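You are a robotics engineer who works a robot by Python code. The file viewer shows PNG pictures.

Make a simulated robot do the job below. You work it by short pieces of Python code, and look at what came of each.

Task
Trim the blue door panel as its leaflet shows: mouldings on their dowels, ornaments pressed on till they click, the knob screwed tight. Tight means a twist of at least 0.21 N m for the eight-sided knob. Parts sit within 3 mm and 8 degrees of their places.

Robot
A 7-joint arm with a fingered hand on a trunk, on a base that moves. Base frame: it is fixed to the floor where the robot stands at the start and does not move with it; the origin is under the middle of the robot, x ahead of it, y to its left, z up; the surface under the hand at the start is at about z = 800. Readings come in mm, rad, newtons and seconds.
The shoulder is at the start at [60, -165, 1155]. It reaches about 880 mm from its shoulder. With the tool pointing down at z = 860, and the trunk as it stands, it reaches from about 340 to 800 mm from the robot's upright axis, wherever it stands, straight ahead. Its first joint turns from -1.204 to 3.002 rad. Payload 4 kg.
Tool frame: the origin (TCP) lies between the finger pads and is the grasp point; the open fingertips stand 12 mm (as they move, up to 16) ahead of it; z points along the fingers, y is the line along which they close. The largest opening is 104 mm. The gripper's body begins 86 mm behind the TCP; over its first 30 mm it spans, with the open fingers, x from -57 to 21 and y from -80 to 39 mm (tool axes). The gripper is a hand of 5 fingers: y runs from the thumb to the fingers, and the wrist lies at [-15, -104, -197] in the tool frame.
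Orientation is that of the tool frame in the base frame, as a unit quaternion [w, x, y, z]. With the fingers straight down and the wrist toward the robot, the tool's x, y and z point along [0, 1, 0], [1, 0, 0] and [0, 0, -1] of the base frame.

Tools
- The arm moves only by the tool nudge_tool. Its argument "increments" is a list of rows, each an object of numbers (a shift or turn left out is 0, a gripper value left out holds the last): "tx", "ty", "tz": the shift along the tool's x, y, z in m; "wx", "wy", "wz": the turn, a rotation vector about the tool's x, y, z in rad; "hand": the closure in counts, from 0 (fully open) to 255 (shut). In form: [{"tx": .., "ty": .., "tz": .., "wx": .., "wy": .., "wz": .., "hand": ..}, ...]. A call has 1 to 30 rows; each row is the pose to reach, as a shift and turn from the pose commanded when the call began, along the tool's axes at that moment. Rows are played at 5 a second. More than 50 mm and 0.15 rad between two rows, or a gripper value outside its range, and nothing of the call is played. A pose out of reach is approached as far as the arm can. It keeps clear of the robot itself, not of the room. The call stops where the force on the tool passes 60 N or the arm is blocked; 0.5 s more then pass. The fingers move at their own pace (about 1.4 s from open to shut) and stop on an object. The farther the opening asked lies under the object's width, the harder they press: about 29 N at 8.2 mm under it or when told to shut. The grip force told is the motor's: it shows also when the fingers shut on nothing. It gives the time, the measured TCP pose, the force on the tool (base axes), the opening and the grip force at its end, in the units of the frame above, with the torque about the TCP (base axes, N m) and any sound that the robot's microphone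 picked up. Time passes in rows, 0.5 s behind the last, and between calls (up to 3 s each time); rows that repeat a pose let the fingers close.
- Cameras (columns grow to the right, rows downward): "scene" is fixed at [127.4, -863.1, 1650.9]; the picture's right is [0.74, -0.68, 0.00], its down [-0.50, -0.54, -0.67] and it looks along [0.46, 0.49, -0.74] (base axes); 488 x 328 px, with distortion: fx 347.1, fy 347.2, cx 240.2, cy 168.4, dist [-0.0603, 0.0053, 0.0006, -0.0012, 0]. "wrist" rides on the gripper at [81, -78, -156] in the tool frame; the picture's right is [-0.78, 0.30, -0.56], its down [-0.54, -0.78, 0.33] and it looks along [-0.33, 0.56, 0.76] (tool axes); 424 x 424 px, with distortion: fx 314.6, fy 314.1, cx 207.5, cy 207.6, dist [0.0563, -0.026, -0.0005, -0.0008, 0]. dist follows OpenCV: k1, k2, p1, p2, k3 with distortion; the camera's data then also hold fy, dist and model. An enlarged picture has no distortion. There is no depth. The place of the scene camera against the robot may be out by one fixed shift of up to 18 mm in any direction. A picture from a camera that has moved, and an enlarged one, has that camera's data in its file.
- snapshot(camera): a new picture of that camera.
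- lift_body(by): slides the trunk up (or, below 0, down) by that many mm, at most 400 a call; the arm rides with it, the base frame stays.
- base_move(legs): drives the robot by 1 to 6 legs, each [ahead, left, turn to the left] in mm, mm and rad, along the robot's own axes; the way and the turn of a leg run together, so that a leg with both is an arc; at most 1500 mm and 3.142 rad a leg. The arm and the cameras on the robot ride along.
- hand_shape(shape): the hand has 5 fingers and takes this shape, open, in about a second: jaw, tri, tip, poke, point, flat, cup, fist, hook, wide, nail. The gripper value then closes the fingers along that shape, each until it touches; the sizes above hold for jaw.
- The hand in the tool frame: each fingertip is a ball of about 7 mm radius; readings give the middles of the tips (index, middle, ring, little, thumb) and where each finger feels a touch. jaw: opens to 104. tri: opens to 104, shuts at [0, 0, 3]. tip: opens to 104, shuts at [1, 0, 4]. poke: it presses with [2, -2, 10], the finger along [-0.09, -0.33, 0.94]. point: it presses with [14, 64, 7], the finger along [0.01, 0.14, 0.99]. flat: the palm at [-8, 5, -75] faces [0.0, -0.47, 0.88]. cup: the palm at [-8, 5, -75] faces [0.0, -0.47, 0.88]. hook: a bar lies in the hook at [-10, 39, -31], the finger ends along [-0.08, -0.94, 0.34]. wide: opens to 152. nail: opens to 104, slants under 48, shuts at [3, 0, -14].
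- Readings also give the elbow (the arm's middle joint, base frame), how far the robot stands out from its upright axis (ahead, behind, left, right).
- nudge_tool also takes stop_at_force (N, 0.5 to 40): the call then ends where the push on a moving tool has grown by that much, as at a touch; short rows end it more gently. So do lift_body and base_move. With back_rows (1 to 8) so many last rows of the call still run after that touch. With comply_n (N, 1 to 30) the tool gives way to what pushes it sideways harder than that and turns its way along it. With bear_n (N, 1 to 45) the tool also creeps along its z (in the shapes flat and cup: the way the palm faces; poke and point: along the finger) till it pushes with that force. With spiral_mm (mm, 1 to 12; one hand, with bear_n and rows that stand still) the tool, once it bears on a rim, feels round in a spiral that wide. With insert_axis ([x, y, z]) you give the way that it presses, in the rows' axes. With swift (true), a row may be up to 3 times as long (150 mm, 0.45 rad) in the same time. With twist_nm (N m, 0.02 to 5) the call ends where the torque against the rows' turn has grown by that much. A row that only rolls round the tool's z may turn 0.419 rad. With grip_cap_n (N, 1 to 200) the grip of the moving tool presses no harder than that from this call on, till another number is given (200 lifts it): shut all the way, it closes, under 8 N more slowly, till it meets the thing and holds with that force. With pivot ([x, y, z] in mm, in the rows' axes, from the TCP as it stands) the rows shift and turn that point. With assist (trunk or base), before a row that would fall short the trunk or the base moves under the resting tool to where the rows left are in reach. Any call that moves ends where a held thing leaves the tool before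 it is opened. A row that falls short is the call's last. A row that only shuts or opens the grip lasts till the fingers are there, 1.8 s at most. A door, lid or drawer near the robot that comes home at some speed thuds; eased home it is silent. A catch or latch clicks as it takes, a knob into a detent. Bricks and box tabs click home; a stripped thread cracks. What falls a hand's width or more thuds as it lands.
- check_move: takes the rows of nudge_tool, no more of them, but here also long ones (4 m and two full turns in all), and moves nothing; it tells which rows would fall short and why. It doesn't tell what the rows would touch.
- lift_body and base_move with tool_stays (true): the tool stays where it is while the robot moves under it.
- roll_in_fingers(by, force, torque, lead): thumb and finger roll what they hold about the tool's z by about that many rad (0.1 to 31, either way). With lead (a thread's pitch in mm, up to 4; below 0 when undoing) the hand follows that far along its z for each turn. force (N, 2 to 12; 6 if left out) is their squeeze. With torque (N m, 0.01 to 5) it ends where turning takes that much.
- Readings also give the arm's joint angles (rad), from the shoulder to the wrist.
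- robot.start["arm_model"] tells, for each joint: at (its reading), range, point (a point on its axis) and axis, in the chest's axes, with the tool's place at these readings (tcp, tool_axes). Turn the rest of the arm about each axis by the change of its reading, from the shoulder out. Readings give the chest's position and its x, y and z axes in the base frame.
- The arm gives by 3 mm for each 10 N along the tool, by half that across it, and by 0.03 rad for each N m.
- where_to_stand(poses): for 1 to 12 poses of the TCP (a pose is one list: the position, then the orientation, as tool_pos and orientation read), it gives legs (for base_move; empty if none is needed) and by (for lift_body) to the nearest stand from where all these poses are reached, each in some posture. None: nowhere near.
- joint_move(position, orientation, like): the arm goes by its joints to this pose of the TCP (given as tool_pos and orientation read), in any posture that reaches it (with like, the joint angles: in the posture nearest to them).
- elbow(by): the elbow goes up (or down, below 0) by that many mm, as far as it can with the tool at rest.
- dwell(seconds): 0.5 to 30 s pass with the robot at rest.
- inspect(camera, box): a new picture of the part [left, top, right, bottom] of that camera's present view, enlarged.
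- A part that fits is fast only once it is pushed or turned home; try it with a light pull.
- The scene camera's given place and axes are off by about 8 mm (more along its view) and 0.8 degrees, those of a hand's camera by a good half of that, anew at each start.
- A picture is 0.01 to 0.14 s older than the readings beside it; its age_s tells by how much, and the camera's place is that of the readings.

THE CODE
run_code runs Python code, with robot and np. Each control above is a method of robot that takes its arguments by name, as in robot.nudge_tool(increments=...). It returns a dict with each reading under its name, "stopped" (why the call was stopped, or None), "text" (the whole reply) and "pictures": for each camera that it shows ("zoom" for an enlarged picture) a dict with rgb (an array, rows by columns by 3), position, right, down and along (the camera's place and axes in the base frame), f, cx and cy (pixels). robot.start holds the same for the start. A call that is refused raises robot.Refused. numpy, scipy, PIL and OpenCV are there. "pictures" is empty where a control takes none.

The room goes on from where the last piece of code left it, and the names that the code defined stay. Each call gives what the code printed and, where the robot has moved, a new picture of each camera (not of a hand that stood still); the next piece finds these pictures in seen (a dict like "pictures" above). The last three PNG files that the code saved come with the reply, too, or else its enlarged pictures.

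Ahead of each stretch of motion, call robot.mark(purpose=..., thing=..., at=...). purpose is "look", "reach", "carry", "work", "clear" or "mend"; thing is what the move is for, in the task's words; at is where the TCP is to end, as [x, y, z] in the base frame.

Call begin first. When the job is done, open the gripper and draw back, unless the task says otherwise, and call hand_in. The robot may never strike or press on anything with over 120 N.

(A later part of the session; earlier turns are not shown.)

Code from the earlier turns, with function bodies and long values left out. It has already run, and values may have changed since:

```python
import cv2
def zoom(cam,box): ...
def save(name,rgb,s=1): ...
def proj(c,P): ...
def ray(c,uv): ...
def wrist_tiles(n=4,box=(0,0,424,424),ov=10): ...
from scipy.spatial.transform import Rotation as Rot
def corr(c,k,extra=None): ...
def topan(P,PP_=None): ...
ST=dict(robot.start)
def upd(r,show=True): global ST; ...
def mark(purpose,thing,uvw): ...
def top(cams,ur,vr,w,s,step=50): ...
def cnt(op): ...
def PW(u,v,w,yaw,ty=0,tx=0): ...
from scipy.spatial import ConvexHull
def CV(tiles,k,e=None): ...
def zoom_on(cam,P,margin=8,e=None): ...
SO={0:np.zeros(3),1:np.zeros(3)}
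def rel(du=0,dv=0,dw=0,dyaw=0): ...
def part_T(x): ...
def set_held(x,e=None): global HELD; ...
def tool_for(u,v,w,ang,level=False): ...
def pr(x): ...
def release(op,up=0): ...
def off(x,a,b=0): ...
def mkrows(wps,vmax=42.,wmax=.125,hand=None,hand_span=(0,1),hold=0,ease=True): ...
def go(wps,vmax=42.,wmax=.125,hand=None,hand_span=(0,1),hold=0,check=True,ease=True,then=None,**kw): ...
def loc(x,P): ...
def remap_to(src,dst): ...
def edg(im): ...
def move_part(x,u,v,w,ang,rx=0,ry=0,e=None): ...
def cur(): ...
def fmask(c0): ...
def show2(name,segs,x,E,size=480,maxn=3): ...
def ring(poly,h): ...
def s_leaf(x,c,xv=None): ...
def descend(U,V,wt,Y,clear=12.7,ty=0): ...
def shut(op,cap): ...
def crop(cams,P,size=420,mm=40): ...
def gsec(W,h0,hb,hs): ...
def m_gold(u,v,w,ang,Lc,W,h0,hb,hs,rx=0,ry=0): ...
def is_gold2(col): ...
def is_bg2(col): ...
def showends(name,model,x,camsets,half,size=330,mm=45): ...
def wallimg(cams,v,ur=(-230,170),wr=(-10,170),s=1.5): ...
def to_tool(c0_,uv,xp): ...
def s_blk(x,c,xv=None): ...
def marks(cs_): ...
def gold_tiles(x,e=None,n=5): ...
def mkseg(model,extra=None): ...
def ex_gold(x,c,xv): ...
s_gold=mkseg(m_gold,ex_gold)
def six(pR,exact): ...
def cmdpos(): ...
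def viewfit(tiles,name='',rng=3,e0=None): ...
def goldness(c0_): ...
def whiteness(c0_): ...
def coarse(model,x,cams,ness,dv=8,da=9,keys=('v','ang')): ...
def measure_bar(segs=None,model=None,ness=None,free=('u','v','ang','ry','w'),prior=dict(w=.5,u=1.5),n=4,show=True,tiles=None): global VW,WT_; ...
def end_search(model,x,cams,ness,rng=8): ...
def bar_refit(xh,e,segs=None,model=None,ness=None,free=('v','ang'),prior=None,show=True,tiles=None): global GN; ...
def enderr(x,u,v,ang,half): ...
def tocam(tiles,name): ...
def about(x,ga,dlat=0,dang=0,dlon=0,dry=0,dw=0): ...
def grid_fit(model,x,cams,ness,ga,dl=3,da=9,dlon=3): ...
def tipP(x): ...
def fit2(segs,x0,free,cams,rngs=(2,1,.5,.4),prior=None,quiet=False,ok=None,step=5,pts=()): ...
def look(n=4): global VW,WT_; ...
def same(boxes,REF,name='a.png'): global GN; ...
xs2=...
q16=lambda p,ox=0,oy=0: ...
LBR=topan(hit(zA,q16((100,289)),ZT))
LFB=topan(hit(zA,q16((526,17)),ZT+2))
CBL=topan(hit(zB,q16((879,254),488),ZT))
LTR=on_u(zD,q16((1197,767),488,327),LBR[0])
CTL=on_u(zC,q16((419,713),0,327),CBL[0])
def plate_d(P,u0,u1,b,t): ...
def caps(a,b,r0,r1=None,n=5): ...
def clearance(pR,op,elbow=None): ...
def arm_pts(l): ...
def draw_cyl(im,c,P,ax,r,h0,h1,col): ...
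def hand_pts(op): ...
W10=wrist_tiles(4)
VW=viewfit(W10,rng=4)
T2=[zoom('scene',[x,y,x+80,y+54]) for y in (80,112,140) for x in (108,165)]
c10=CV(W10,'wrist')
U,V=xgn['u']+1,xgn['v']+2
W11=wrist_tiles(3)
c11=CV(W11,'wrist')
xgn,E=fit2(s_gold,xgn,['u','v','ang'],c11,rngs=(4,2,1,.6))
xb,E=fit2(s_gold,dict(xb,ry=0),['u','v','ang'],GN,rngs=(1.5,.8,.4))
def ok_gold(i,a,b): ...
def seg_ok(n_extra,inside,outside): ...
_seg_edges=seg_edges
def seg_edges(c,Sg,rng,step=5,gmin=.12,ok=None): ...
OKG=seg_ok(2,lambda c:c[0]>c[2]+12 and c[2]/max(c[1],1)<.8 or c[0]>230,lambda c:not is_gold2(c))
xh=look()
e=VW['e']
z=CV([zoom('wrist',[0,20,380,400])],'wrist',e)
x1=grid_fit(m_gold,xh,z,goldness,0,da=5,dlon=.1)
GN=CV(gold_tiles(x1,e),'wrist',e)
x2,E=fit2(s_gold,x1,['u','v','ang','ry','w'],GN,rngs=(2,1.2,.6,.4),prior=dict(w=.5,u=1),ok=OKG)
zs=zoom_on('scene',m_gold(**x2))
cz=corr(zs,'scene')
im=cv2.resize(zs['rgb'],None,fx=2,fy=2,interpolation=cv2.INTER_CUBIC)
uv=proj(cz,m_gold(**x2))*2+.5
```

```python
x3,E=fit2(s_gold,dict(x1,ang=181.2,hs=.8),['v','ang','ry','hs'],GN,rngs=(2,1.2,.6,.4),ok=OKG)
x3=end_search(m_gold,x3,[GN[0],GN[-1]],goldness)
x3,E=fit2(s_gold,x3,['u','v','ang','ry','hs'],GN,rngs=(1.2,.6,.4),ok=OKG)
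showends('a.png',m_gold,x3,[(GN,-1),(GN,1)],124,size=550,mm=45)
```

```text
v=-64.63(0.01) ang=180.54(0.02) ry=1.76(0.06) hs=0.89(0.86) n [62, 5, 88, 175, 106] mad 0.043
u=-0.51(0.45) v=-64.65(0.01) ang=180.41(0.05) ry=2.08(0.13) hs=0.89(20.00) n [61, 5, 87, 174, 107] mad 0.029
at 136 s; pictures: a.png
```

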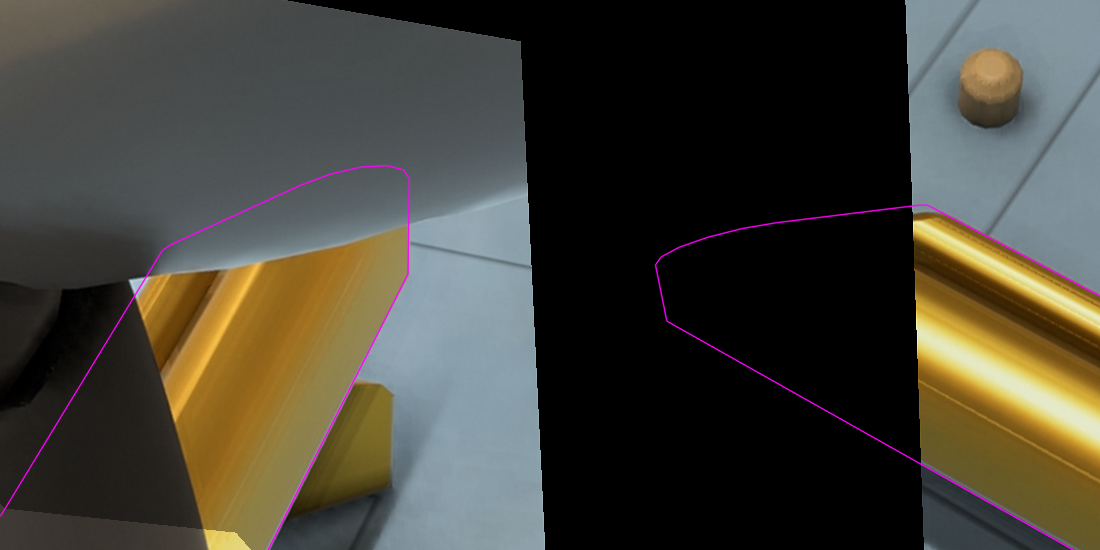

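```python
x3.update(u=.15,v=-64.55,w=19.8,ang=180.5,ry=1.85);set_held(x3,e)
BX=[[0,120,90,210],[130,210,250,330],[285,315,356,386]];GREF=CV([zoom('wrist',b) for b in BX],'wrist',e)
mark('work','second long gold moulding',[2,-61,12])
go([move_part(x3,0,-64,16,180),move_part(x3,0,-63.6,9,180)],vmax=5,wmax=.03,check=False)
xb=look();same(BX,GREF)
```

```text
in hand [ 2.82 -0.51 11.57] [0.11 1.77 0.74]
t=137.7 pan [  1.49 -63.53  18.06] yaw -0.60 tilt [1.49 0.25] F [1.0, -0.5, -0.1] T [-0.01, 0.02, 0.0] w 10.4 g 11.9 stop: None
   > touch: [[8.7, 7.8, 4.1], [-8.2, 6.7, 3.9], -, -, [0.3, -8.4, 2.1]]
   > joints allow a turn about the tool's z of: [1.571, -3.84]
view: lines 355 mad 0.028 dowels 4 mad 0.088 e [ 0.4  0.8 -1.1 -1.2  0.2  1.8] sd tcp [0.06 0.03 0.08]
{'u': -1.21, 'v': -65.27, 'w': 7.29, 'ang': -179.98, 'rx': -0.14, 'ry': 0.26}
at 138 s; pictures: scene, wrist, a.png
```

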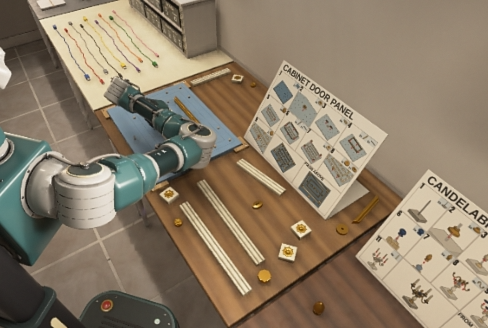

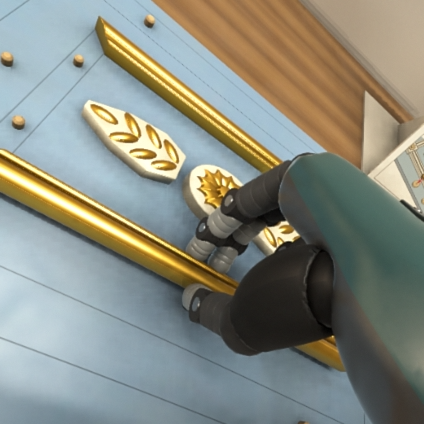

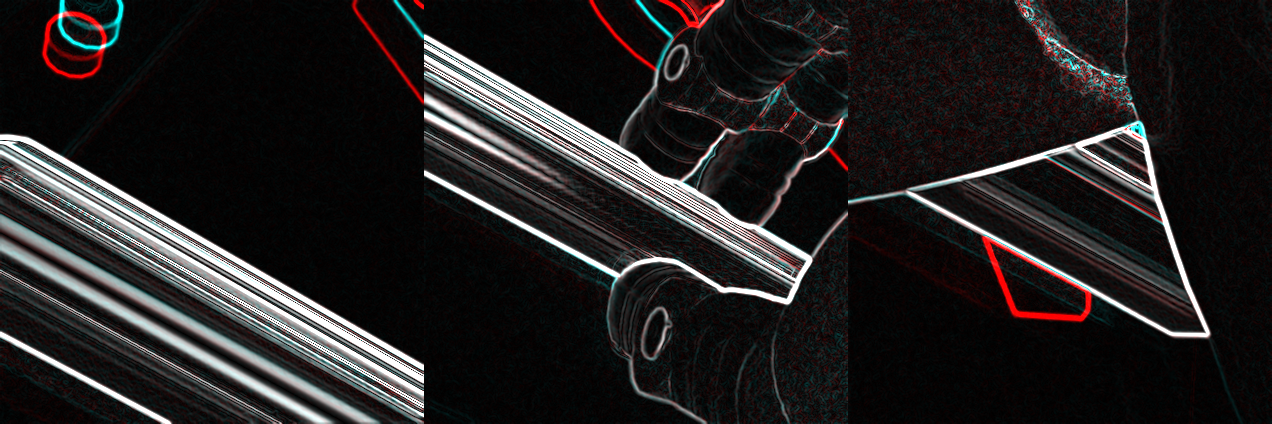

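```python
go([move_part(xb,-.1,-62.4,7.6,180)],vmax=3,check=False)
xb=look();print('err',enderr(xb,0,-62.15,180,85))
if enderr(xb,0,-62.15,180,85)<1.5:
    go([move_part(xb,0,-62.15,6.2,180),move_part(xb,0,-62.15,-2,180)],vmax=1.6,check=False,ease=False,stop_at_force=4)
    xb=look()
same(BX,GREF)
```

```text
t=138.7 pan [  2.56 -59.27  20.25] yaw -0.62 tilt [ 2.13 -0.08] F [1.1, -0.6, -0.3] T [0.01, 0.01, -0.01] w 10.4 g 12.1 stop: None
   > touch: [[9.2, 7.3, 3.7], [-7.8, 6.6, 3.1], -, -, [0.4, -8.7, 3.0]]
   > joints allow a turn about the tool's z of: [1.571, -3.665]
view: lines 357 mad 0.025 dowels 4 mad 0.067 e [-0.6  1.4  0.6  0.1  0.5  2.7] sd tcp [0.06 0.03 0.11]
{'u': -0.27, 'v': -60.71, 'w': 7.57, 'ang': 179.99, 'rx': 0.1, 'ry': -0.43}
err 1.4862089410239665
t=140.3 pan [  2.18 -62.69  17.53] yaw -0.68 tilt [1.59 0.03] F [0.4, 1.6, -1.0] T [-0.01, -0.04, 0.04] w 9.8 g 12.2 stop: stopped in row 6: the force on the tool changed by as much as was asked; the commanded pose now lies on the row's line, as far along as the tool got
   > touch: [[9.1, 6.0, 3.8], [-8.4, 7.2, 3.8], -, -, [0.5, -8.5, 2.9]]
   > joints allow a turn about the tool's z of: [1.571, -3.665]
   > stopped in row 6: the force on the tool changed by as much as was asked; the commanded pose now lies on the row's line, as far along as the tool got
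view: lines 338 mad 0.027 dowels 4 mad 0.082 e [-0.4  0.8  1.2  0.3  1.   0.4] sd tcp [0.06 0.03 0.09]
{'u': -0.34, 'v': -63.16, 'w': 4.72, 'ang': -179.98, 'rx': 0.01, 'ry': 0.21}
at 140 s; pictures: scene, wrist, a.png
```

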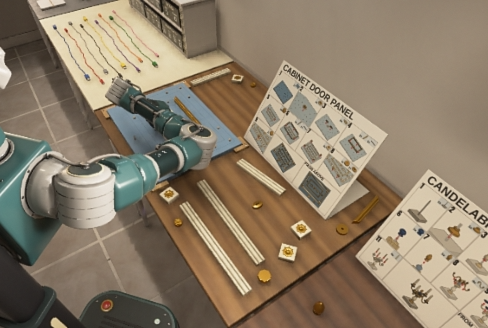

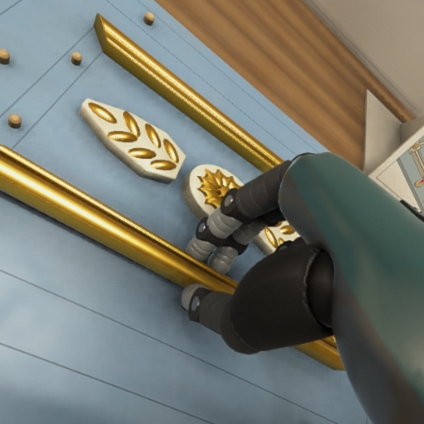

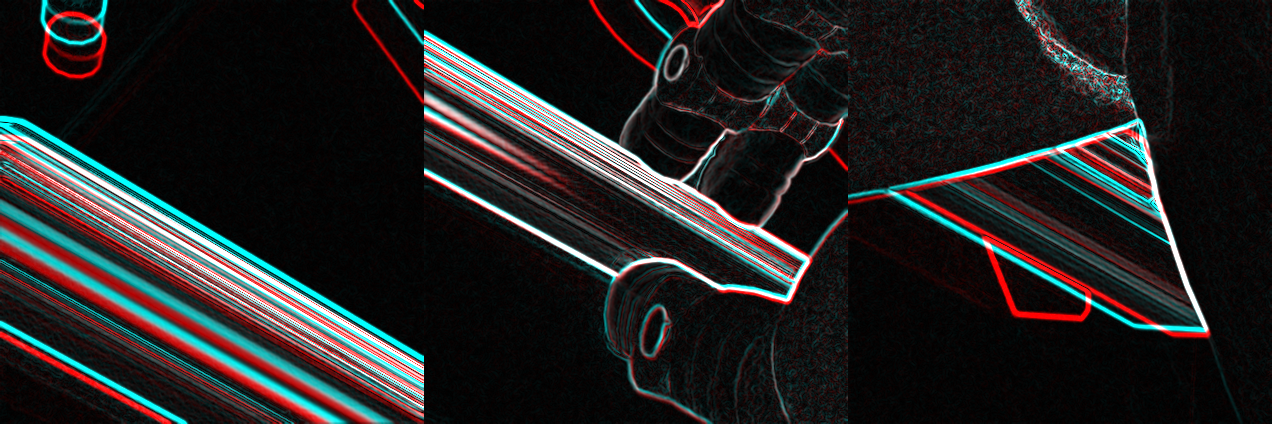

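```python
def corner_track(xref,REF,pts_local):
    # follow given local points from the reference tiles into the present ones by patch matching
    out=[]
    for (i,Pl) in pts_local:
        r=REF[i];g=GN[i];A=edg(remap_to(r,g));B=edg(g['rgb']);uv=proj(r,loc(xref,np.array(Pl,float)));uv=(uv-[r['cx'],r['cy']])/r['f']*g['f']+[g['cx'],g['cy']];out.append(uv)
    return out
e=VW['e'];GN2=CV(gold_tiles(xb,e),'wrist',e)
x4,E=fit2(s_gold,dict(xb,ry=-1.),['v','ang','ry'],GN2,rngs=(2,1.2,.6,.4),ok=OKG)
showends('a.png',m_gold,x4,[(GN2,-1),(GN2,1)],124,size=550,mm=45)
for a in(85.2,-85.2): print(topan(loc(x4,np.array([a,0,0.]))))
```

```text
v=-63.26(0.01) ang=-179.71(0.02) ry=-1.96(0.04) n [65, 15, 91, 172, 110] mad 0.053
[-85.485 -63.69    7.629]
[ 84.814 -62.838   1.812]
at 140 s; pictures: a.png
```

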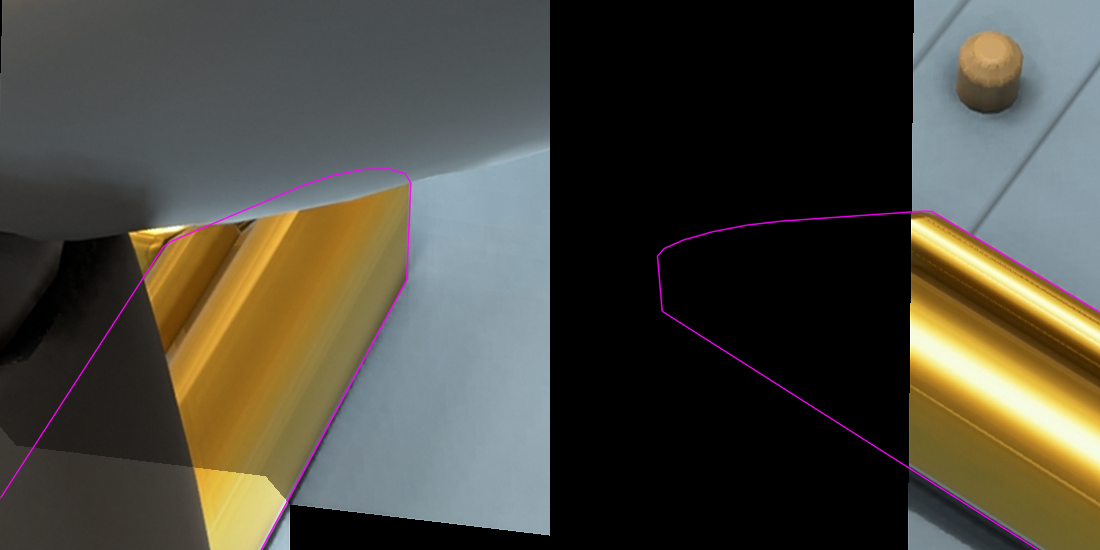

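```python
go([rel(0.2,0.9,-1.2),rel(0.3,1.0,-3),rel(0.3,1.0,-7.5)],vmax=1.2,check=False,ease=False,stop_at_force=5)
xb=look();e=VW['e'];GN2=CV(gold_tiles(xb,e),'wrist',e)
x4,E=fit2(s_gold,dict(xb),['v','ang','ry'],GN2,rngs=(2,1.2,.6,.4),ok=OKG)
showends('a.png',m_gold,x4,[(GN2,-1),(GN2,1)],124,size=450,mm=45)
for a in(85.2,-85.2): print(topan(loc(x4,np.array([a,0,0.]))))
```

```text
t=142.4 pan [  2.63 -60.83  11.53] yaw -0.66 tilt [ 1.6  -0.03] F [0.7, 2.1, 1.6] T [0.01, 0.0, -0.01] w 9.8 g 12.4 stop: stopped in row 7: the force on the tool changed by as much as was asked; the commanded pose now lies on the row's line, as far along as the tool got
   > touch: [[8.6, 6.0, 4.4], [-7.6, 6.2, 3.8], -, -, [1.7, -10.0, 4.4]]
   > joints allow a turn about the tool's z of: [1.571, -3.665]
   > stopped in row 7: the force on the tool changed by as much as was asked; the commanded pose now lies on the row's line, as far along as the tool got
view: lines 324 mad 0.025 dowels 4 mad 0.077 e [-0.3  0.5 -0.1 -0.2  1.5  1.6] sd tcp [0.06 0.03 0.12]
{'u': -0.35, 'v': -61.81, 'w': -0.11, 'ang': 179.97, 'rx': 0.05, 'ry': 0.19}
v=-61.93(0.01) ang=179.66(0.05) ry=0.75(0.12) n [56, 16, 90, 174, 104] mad 0.030
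[-85.544 -61.43   -1.22 ]
[ 84.838 -62.437   1.005]
at 142 s; pictures: scene, wrist, a.png
```

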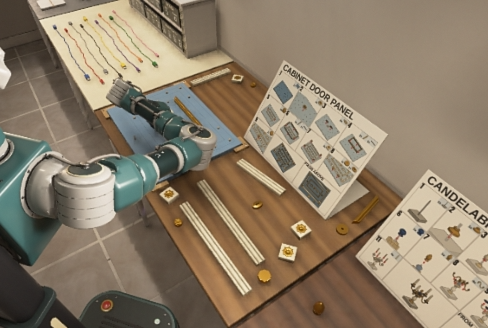

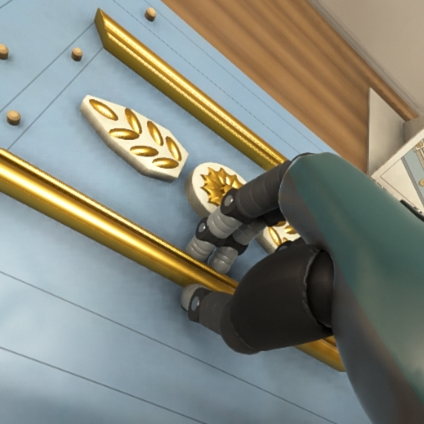

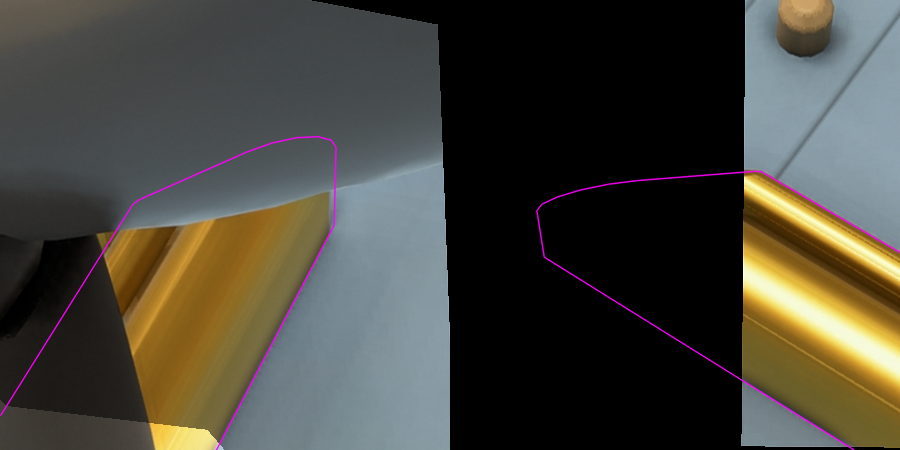

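```python
release(30)
U,V=off(xs2,-26)
def pathclear(wps,op,n=8):
    P=[cur()]+list(wps);o=[]
    for a,b in zip(P[:-1],P[1:]):
        rv=Rot.from_matrix(a[1].T@b[1]).as_rotvec();o.append(np.min([clearance((a[0]+(b[0]-a[0])*t,a[1]@Rot.from_rotvec(rv*t).as_matrix()),op) for t in np.linspace(0,1,n)],0).round())
    print(o)
wps=[rel(0,0,30),PW(250,10,55,18,-4),PW(520,60,55,42,-10),PW(672,150,42,52,-13)]
rest=[PW(U+8,V-40,25,52,-13),PW(U+1,V-4,14,52,-13),PW(U,V,-4,52,-13)]
pathclear(wps+rest,52)
mark('reach','second short gold moulding',[U,V,-4])
go(wps+rest,check='only')
```

```text
t=144.1 pan [  4.31 -63.23  11.96] yaw -0.70 tilt [ 1.53 -0.07] F [-4.7, 0.4, 2.3] T [0.02, 0.03, -0.03] w 28.5 g 0.0 stop: None
   > mean force: [-1.39, 1.0, 1.41]
   > touch: [-, [-7.3, 41.0, -2.0], -, -, [3.3, -27.7, 13.2]]
   > joints allow a turn about the tool's z of: [1.571, -3.665]
[array([249., 713., 441.]), array([138., 481., 368.]), array([ 98., 228., 329.]), array([ 32.,  59., 244.]), array([  3.,  29., 159.]), array([  4.,  15., 123.]), array([ 11.,  12., 119.])]
23 every row is in reach
at 144 s; pictures: scene, wrist
```

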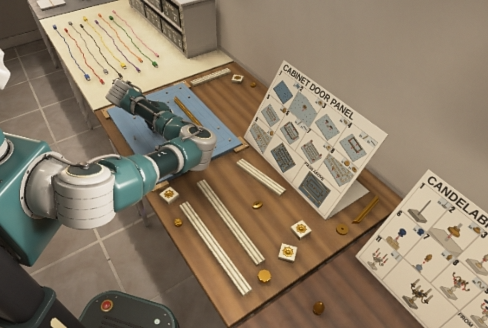

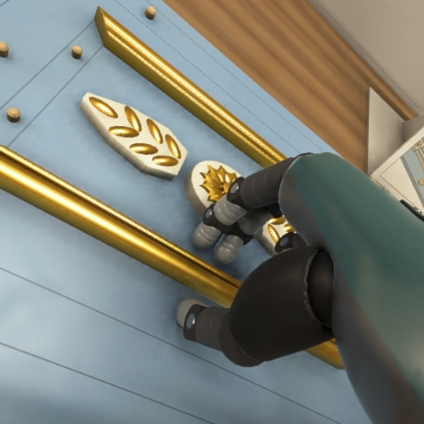

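```python
wps=[rel(0,-2,30),PW(250,10,55,18,-4),PW(520,55,55,42,-10),PW(684,150,42,52,-13)]
rest=[PW(U+18,V-42,25,52,-13),PW(U+5,V-8,14,52,-13),PW(U,V,-4,52,-13)]
pathclear(wps+rest,50)
go(wps,hand=cnt(50),hand_span=(.3,1));print(ST['joint angles'],ST['elbow'])
W12=wrist_tiles(4);c12=CV(W12,'wrist')
save('a.png',top(c12,(520,780),(120,420),-18.2,2.6,20))
T3=[zoom('scene',[x,y,x+80,y+54]) for y in (80,112,140) for x in (108,165)]
save('b.png',top(CV(T3,'scene'),(-170,170),(-100,100),10,3.5))
```

```text
[array([249., 713., 442.]), array([138., 481., 369.]), array([103., 231., 335.]), array([ 39.,  52., 244.]), array([ 14.,  20., 161.]), array([  9.,  13., 127.]), array([ 11.,  12., 119.])]
t=148.7 pan [681.95 149.74  41.72] yaw 51.90 tilt [-12.66  -0.02] F [0.0, 0.2, 0.5] T [0.0, 0.0, 0.02] w 49.2 g 0.1 stop: None
   > joints allow a turn about the tool's z of: [0.349, -2.269]
[1.265, 1.932, -1.712, 1.44, 2.248, -0.593, -1.15] [264.7, -745.4, 1183.6]
at 149 s; pictures: scene, wrist, a.png, b.png
```

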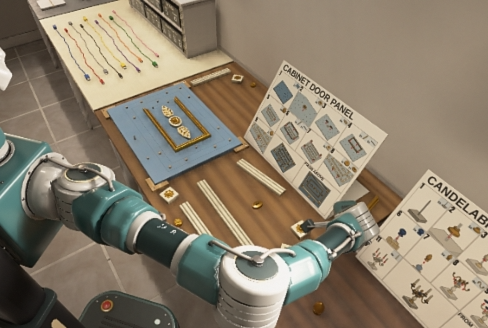

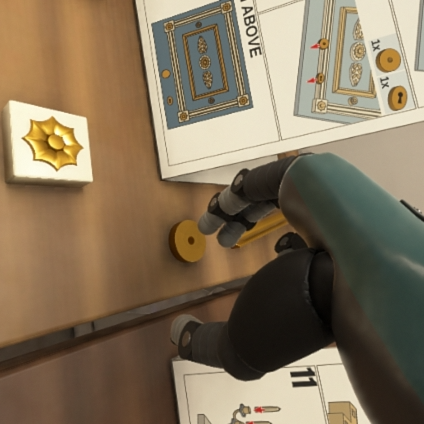

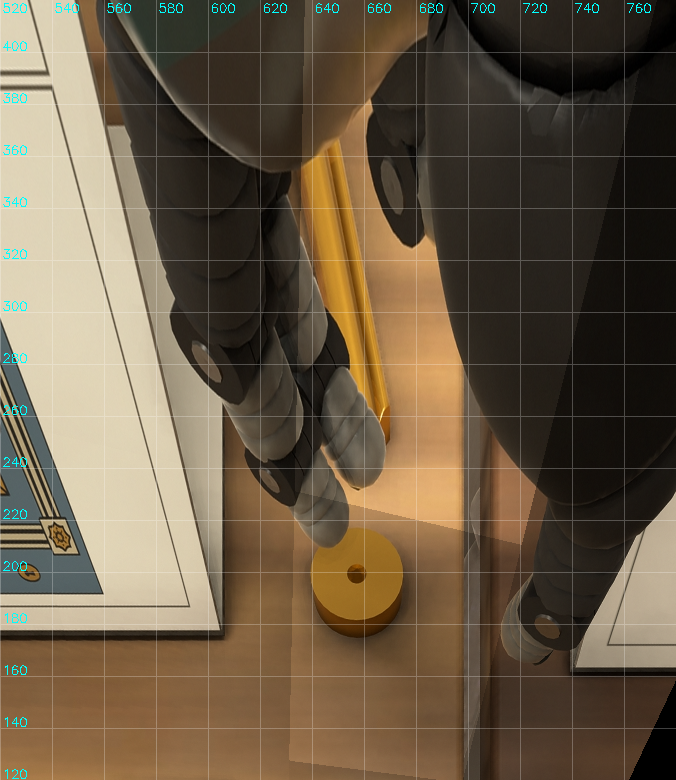

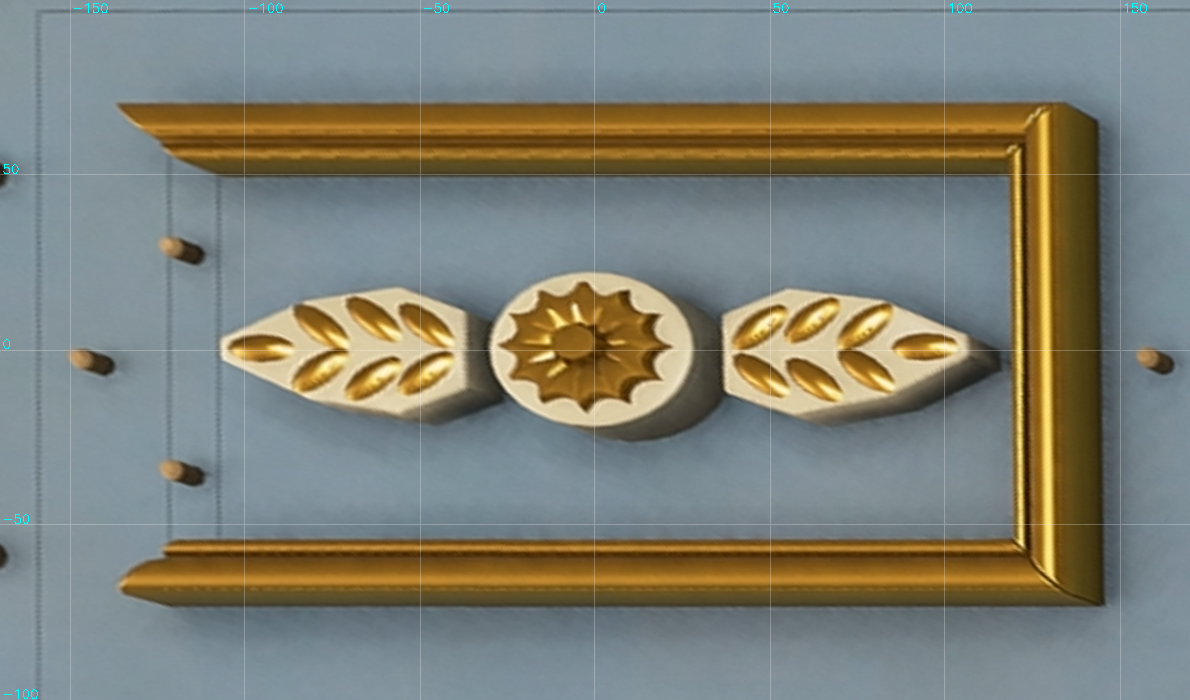

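```python
ZL=zoom('wrist',[145,10,265,130]);save('b.png',np.rot90(ZL['rgb']).copy(),2)
for P_ in(LBR,LTR,CBL,CTL,LFB): P_[0]-=2.4
xs2,E=fit2(s_gold,dict(xs2,u=xs2['u']-2.4),['u','v'],c12,rngs=(3,1.5,.6),prior=dict(v=.7),ok=None)
U,V=off(xs2,-26);print(U,V)
wps=[PW(U+18,V-42,25,52,-13),PW(U+5,V-8,14,52,-13)];pathclear(wps,50)
go(wps,vmax=25);print(ST['joint angles'],topan(ST['elbow']))
W13=wrist_tiles(3);c13=CV(W13,'wrist');xs2,E=fit2(s_gold,xs2,['u','v','ang'],c13,rngs=(3,1.5,.6));showends('a.png',m_gold,xs2,[(c13,-1),(c13,1)],55,size=450,mm=60)
```

```text
u=652.41(0.04) v=300.21(0.16) n [14, 100] mad 0.135
657.298492590241 274.67651826367023
[array([ 14.,  20., 161.]), array([  9.,  14., 127.])]
t=151.2 pan [662.66 268.39  13.8 ] yaw 51.82 tilt [-12.79  -0.  ] F [0.0, -0.4, 0.1] T [0.01, -0.02, -0.02] w 49.2 g 0.0 stop: None
   > joints allow a turn about the tool's z of: [0.349, -0.349]
[1.319, 1.513, -1.805, 0.84, 2.496, -0.723, -1.365] [ 697.299 -125.389  319.883]
u=652.43(0.02) v=301.80(0.05) ang=100.85(0.02) n [20, 118, 23, 32] mad 0.062
at 151 s; pictures: scene, wrist, b.png, a.png
```

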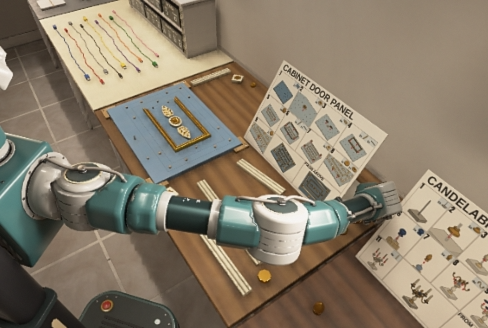

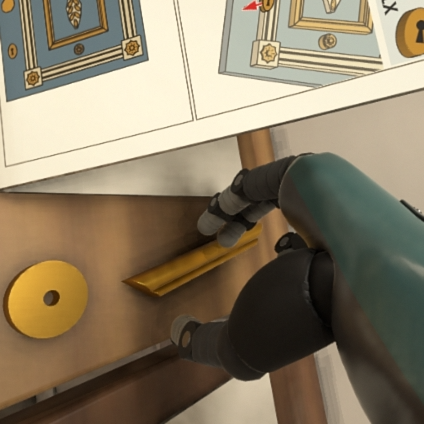

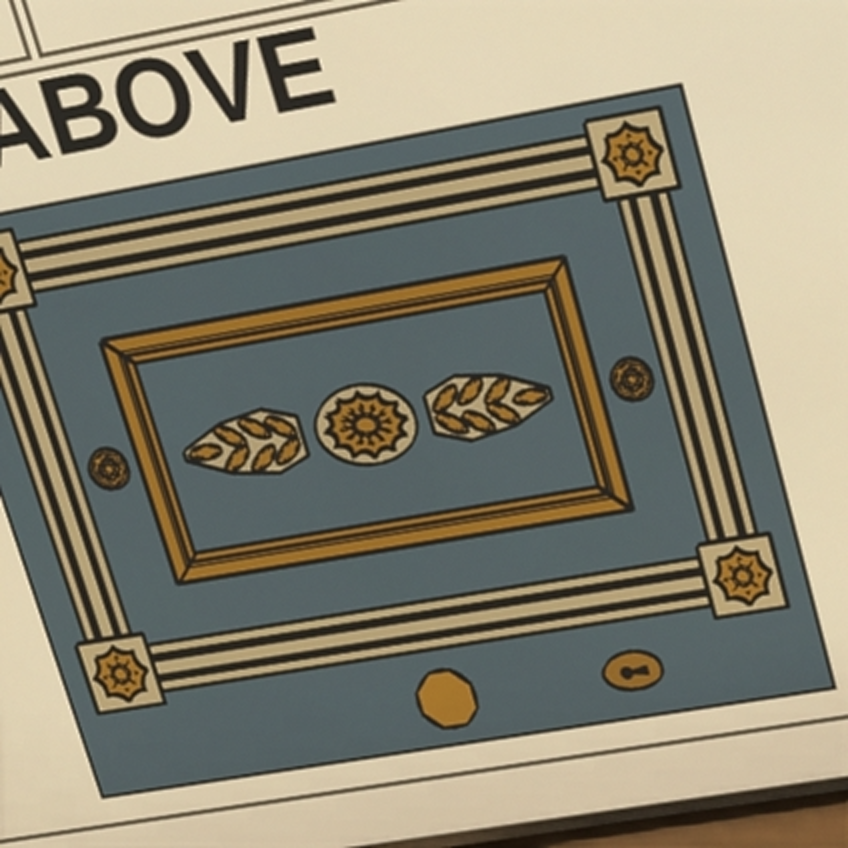

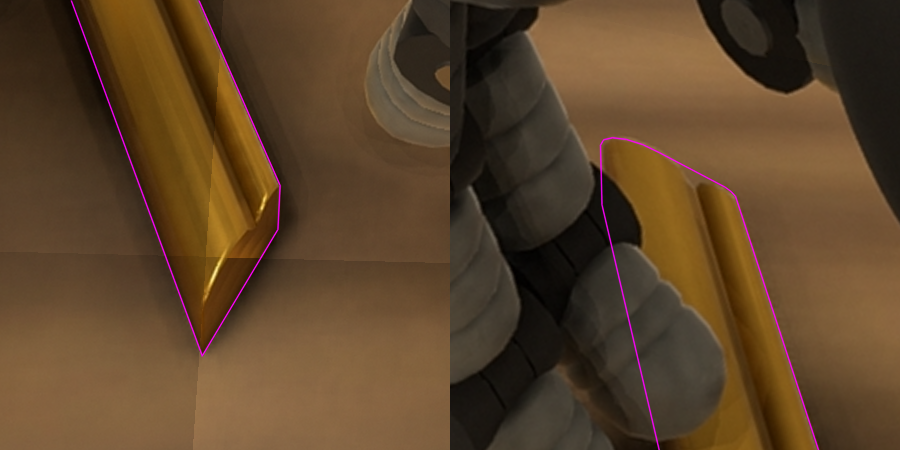

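```python
U,V=off(xs2,-26,2.5);wps=[PW(U,V,9,52,-11),PW(U,V,-18.2+13.6,52,-11)];pathclear(wps,56)
go(wps,vmax=4,stop_at_force=3,hand=cnt(56))
if topan(cur()[0])[2]<-2:
    shut(0,12);print(ST['fingertips'])
save('a.png',zoom('wrist',[100,180,340,420])['rgb'],1.6)
```

```text
[array([ 12.,  12., 116.]), array([ 14.,   9., 116.])]
t=153.4 pan [655.65 276.38  -4.83] yaw 52.26 tilt [-11.06  -0.21] F [-0.5, 0.5, -0.2] T [0.0, 0.01, 0.0] w 54.4 g 0.1 stop: None
   > joints allow a turn about the tool's z of: [0.349, -0.175]
t=154.9 pan [655.16 276.74  -4.81] yaw 52.26 tilt [-11.06  -0.19] F [-0.7, 0.8, 1.3] T [0.05, -0.03, 0.01] w 16.3 g 0.0 stop: None
   > mean force: [0.01, 0.04, 0.24]
   > touch: [[12.6, 15.3, 11.7], [-9.7, 5.8, 6.1], -, -, [1.0, -13.4, 3.2]]
   > joints allow a turn about the tool's z of: [0.349, -0.175]
[[8.4, 13.8, 4.2], [-8.3, 12.0, 5.9], [-25.1, -6.4, -55.5], [-36.3, -7.3, -62.5], [0.3, -19.4, 2.9]]
at 155 s; pictures: scene, wrist, a.png
```

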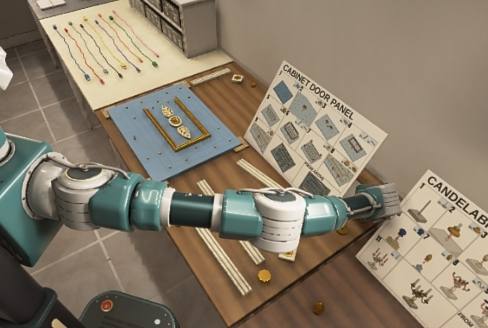

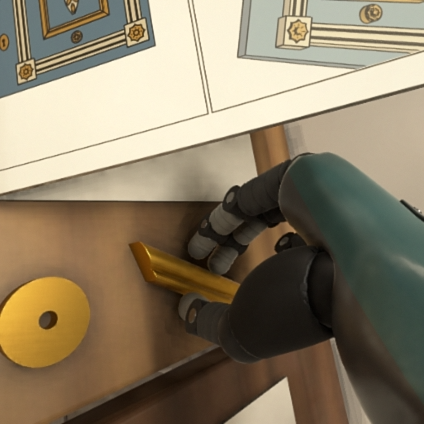

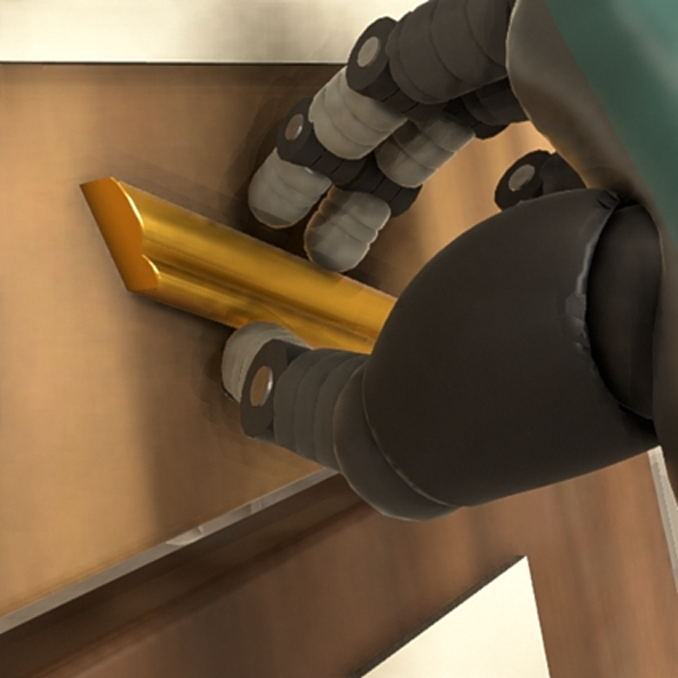

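```python
upd(robot.dwell(seconds=.7));print(ST['fingertips'])
tp=topan(cur()[0]);x0=dict(xs2,ang=52.,rx=0,ry=0,u=tp[0]+30*np.cos(np.radians(52)),v=tp[1]+30*np.sin(np.radians(52)))
GN=CV([zoom('wrist',[115,205,245,335]),zoom('wrist',[118,222,190,294]),zoom('wrist',[275,310,346,381])],'wrist')
x1=grid_fit(m_gold,x0,GN[:1],goldness,-30,dl=4,da=10,dlon=10)
x2,E=fit2(s_gold,x1,['u','v','ang'],GN,rngs=(1.5,1.,.6,.4));show2('a.png',s_gold,x2,E);set_held(x2)
```

```text
t=155.6 pan [655.46 276.53  -4.85] yaw 52.26 tilt [-11.06  -0.23] F [0.0, 1.1, 1.2] T [0.01, -0.02, 0.02] w 8.8 g 12.1 stop: None
   > mean force: [0.54, 0.1, 1.05]
   > touch: [[9.3, 4.2, 5.0], [-8.9, 4.3, 4.1], -, -, [-0.7, -11.5, 2.9]]
[[8.3, 8.9, 3.9], [-8.8, 9.7, 4.0], [-24.8, -7.2, -58.0], [-35.2, -8.1, -64.4], [0.4, -17.2, 2.5]]
u=671.11(0.03) v=291.82(0.04) ang=52.69(0.04) n [143, 175] mad 0.042
in hand [-18.68  -2.96  17.3 ] [   0.31   11.13 -179.57]
at 156 s; pictures: scene, wrist, a.png
```

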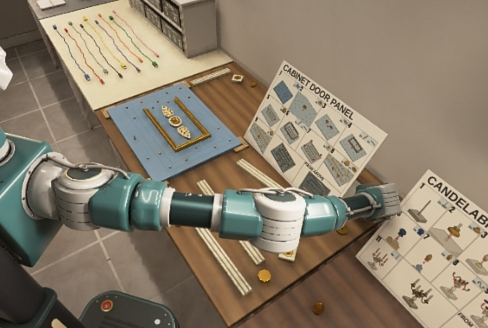

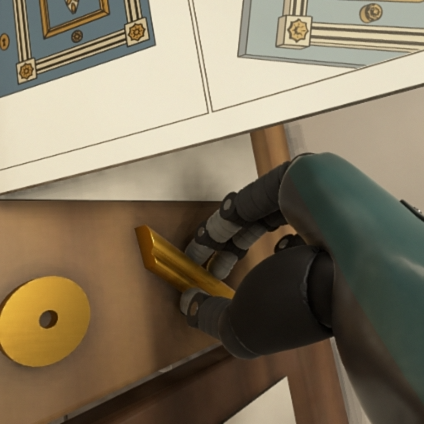

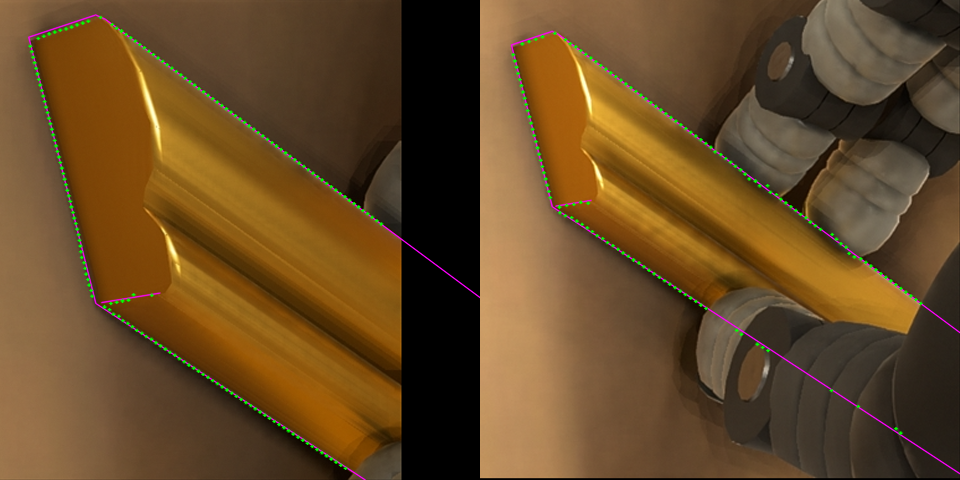

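```python
mark('carry','second short gold moulding',[-127,-22,13])
tp=topan(cur()[0])
wps=[PW(tp[0]+3,tp[1]-4,13,52.2,-11),PW(674,232,25,52,-12),PW(679,160,40,52,-12)];pathclear(wps,12)
fin=tool_for(-130.5,0,21,90)
wps+=[PW(630,90,52,54,-11),PW(400,20,55,66,-11),PW(60,-10,52,82,-11),(fin[0]+[0,0,14],fin[1]),fin]
rows=mkrows(wps,vmax=46);print(len(rows))
go(wps,vmax=46);print(ST['joint angles'],ST['fingertips'])
BX=[[115,205,245,335],[118,222,190,294],[275,310,346,381]];GREF=list(GN)
xh=look();same(BX,GREF,'b.png')
x1=grid_fit(m_gold,xh,GN[:1],goldness,-22,dl=2,da=5,dlon=2)
x2,E=fit2(s_gold,x1,['u','v','ang'],GN,rngs=(1.5,1.,.6,.4),ok=OKG)
x3,E=fit2(s_gold,x2,['u','v','ang','ry','rx'],GN,rngs=(.8,.6,.4),prior=dict(rx=1.5,ry=2),ok=OKG);show2('a.png',s_gold,x3,E)
```

```text
[array([ 14.,   9., 115.]), array([  9.,  11., 119.]), array([ 19.,  21., 161.])]
24
t=161.6 pan [-133.79  -19.86   31.05] yaw 89.39 tilt [-10.93   0.03] F [0.0, -0.1, 1.1] T [0.04, 0.03, -0.02] w 7.2 g 11.2 stop: None
   > touch: [[9.0, 5.1, 5.1], [-12.4, 3.5, 9.7], -, -, [-0.1, -11.2, 4.5]]
   > joints allow a turn about the tool's z of: [1.745, -0.524]
[1.194, 0.166, -1.161, 0.995, 0.972, -0.97, -0.155] [[9.3, 10.3, 4.7], [-10.5, 5.6, 3.0], [-25.5, -4.9, -65.6], [-36.5, -5.9, -71.1], [0.2, -16.1, 3.4]]
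view: lines 180 mad 0.038 dowels 5 mad 0.113 e [ 0.4 -1.2  1.2 -2.6  0.3 -0.2] sd tcp [0.06 0.03 0.07]
{'u': -131.88, 'v': 2.19, 'w': 17.38, 'ang': 89.72, 'rx': 0.17, 'ry': 0.07}
u=-128.04(0.05) v=1.70(0.06) ang=86.02(0.05) n [99, 136] mad 0.069
u=-127.93(0.12) v=1.80(0.20) ang=86.28(0.21) ry=0.07(0.36) rx=-3.23(1.09) n [100, 145] mad 0.028
at 162 s; pictures: scene, wrist, b.png, a.png
```

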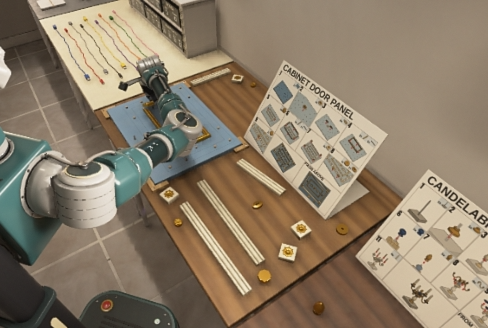

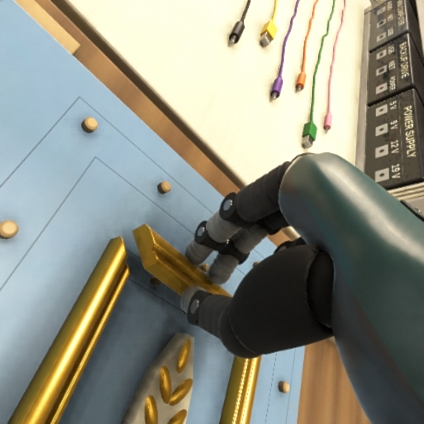

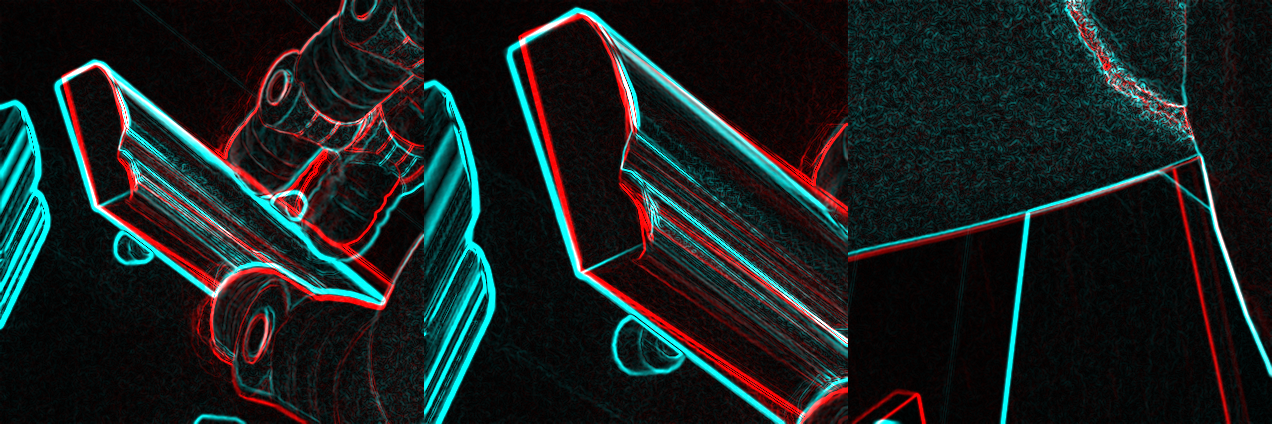

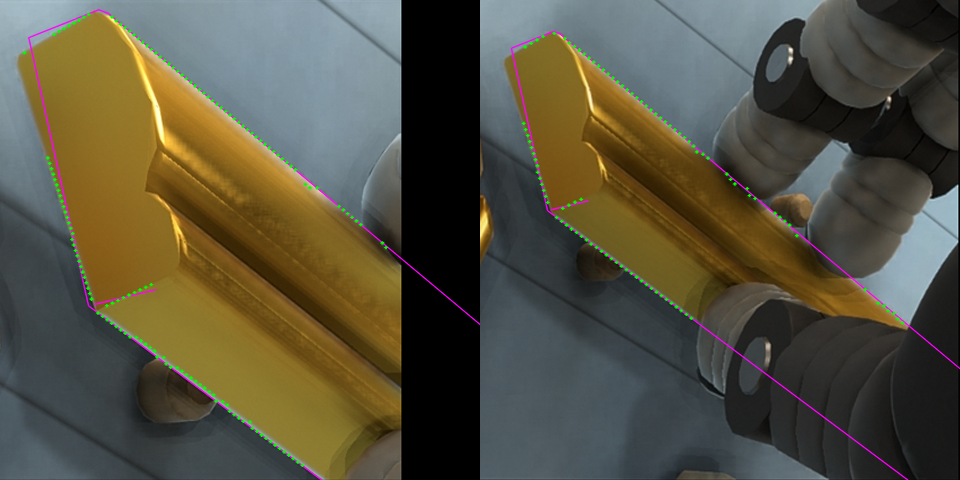

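```python
def mitre_pts(c,x,uvs):
    p,R=part_T(x);o=R.T@(c['position']-p);out=[]
    for uv in uvs:
        d=R.T@ray(c,np.array(uv,float));n=np.array([1,1,0.]);t=(-x['Lc']-o@n)/(d@n);out.append(o+d*t)
    return np.array(out)
XREF=dict(xs2,u=671.11,v=291.82,ang=52.69,rx=0,ry=0)
a=cv2.resize(GREF[1]['rgb'][20:320,50:260],None,fx=3,fy=3,interpolation=cv2.INTER_CUBIC);b=cv2.resize(GN[1]['rgb'][0:300,50:260],None,fx=3,fy=3,interpolation=cv2.INTER_CUBIC)
save('a.png',np.hstack([a,b]))
```

```text
at 162 s; pictures: a.png
```

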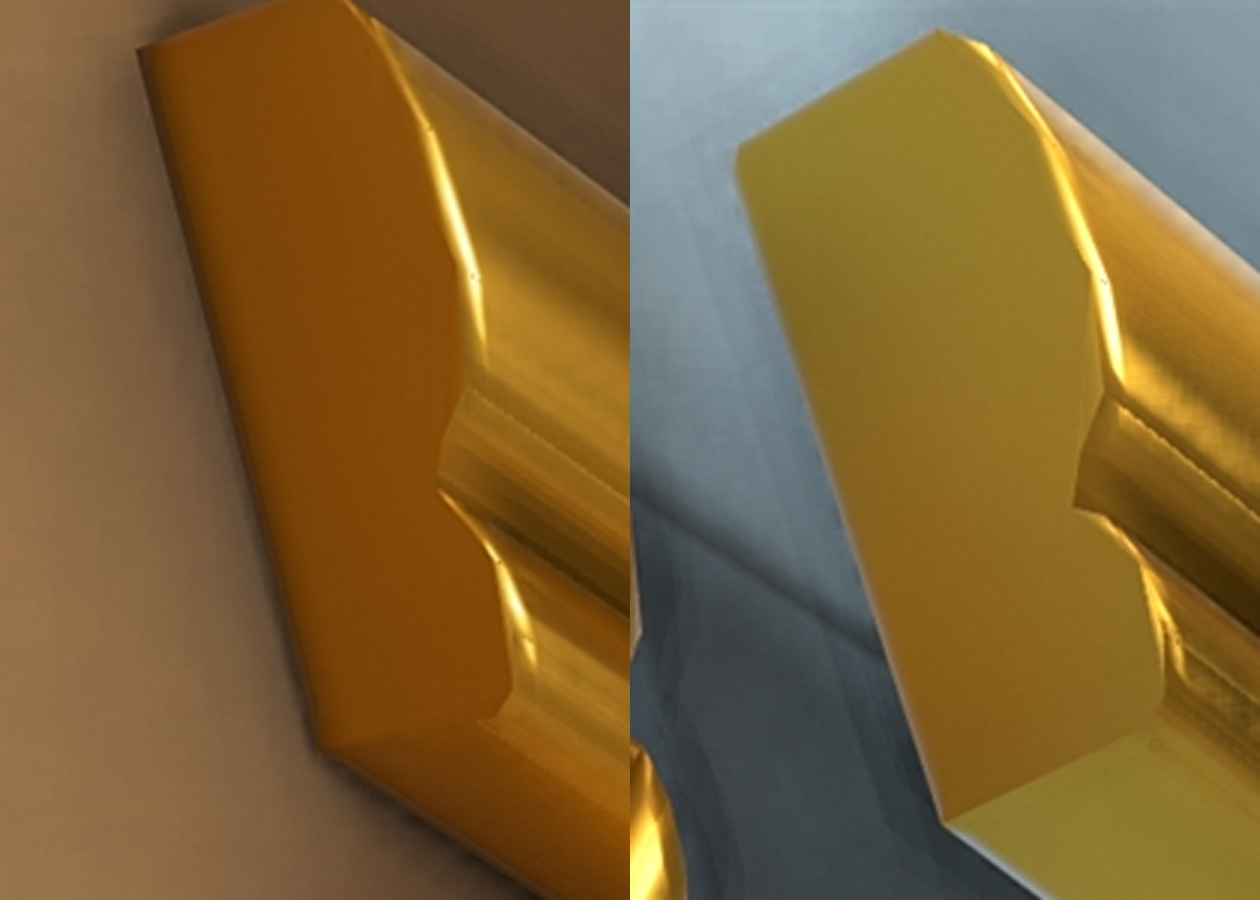

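```python
ra=np.array([(137,48),(320,750),(439,490),(456,262),(512,692),(475,276)]);rb=np.array([(103,160),(314,824),(443,506),(459,266),(533,697),(474,283)])
PM=mitre_pts(GREF[1],XREF,(ra+.5)/3-.5+[50,20]);print(PM);ub=(rb+.5)/3-.5+[50,0]
best=[]
for rx,ry in((-10,0),(-14,-3),(-10,3)):
    x4,E=fit2(s_gold,dict(x3,rx=rx,ry=ry),['u','v','w','ang','ry','rx'],GN[:2],rngs=(2,1.,.6,.4),prior=dict(w=3),ok=OKG,pts=[(GN[1],P_,u_,1.) for P_,u_ in zip(PM,ub)])
    print(np.array([proj(GN[1],loc(x4,P_))-u_ for P_,u_ in zip(PM,ub)]).round(1).tolist(),'grasp w',topan(loc(x4,np.array([-22,0,0.]))))
show2('a.png',s_gold,x4,E)
zs=zoom_on('scene',m_gold(**x4));cz=corr(zs,'scene');im=cv2.resize(zs['rgb'],None,fx=2,fy=2,interpolation=cv2.INTER_CUBIC);uv=proj(cz,m_gold(**x4))*2+.5
cv2.polylines(im,[(uv[ConvexHull(uv).vertices]*16).astype(np.int32)],True,(255,0,255),1,cv2.LINE_AA,4);save('b.png',im)
```

```text
[[-69.598   7.798   0.055]
 [-53.619  -8.181   0.38 ]
 [-58.652  -3.148   9.928]
 [-63.232   1.432  13.607]
 [-54.181  -7.619  11.002]
 [-62.85    1.05   14.351]]
u=-126.76(0.21) v=1.94(0.10) w=18.30(0.44) ang=85.79(0.18) ry=-1.16(0.38) rx=-13.20(0.33) n [112, 160] mad 0.040
[[-0.5, -5.1], [1.5, 0.7], [2.1, 0.0], [1.5, -1.4], [1.1, -0.5], [3.7, -4.4]] grasp w [-128.377  -20.001   17.854]
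u=-126.78(0.21) v=1.93(0.10) w=18.24(0.43) ang=85.80(0.18) ry=-1.11(0.37) rx=-13.21(0.33) n [112, 161] mad 0.039
[[-0.6, -5.2], [1.5, 0.7], [2.1, 0.0], [1.6, -1.4], [1.2, -0.5], [3.8, -4.3]] grasp w [-128.389  -20.002   17.817]
u=-126.78(0.21) v=1.94(0.10) w=18.24(0.43) ang=85.80(0.18) ry=-1.11(0.38) rx=-13.21(0.33) n [113, 161] mad 0.040
[[-0.6, -5.2], [1.5, 0.7], [2.1, 0.0], [1.6, -1.4], [1.2, -0.5], [3.8, -4.3]] grasp w [-128.39   -20.001   17.812]
at 162 s; pictures: a.png, b.png
```

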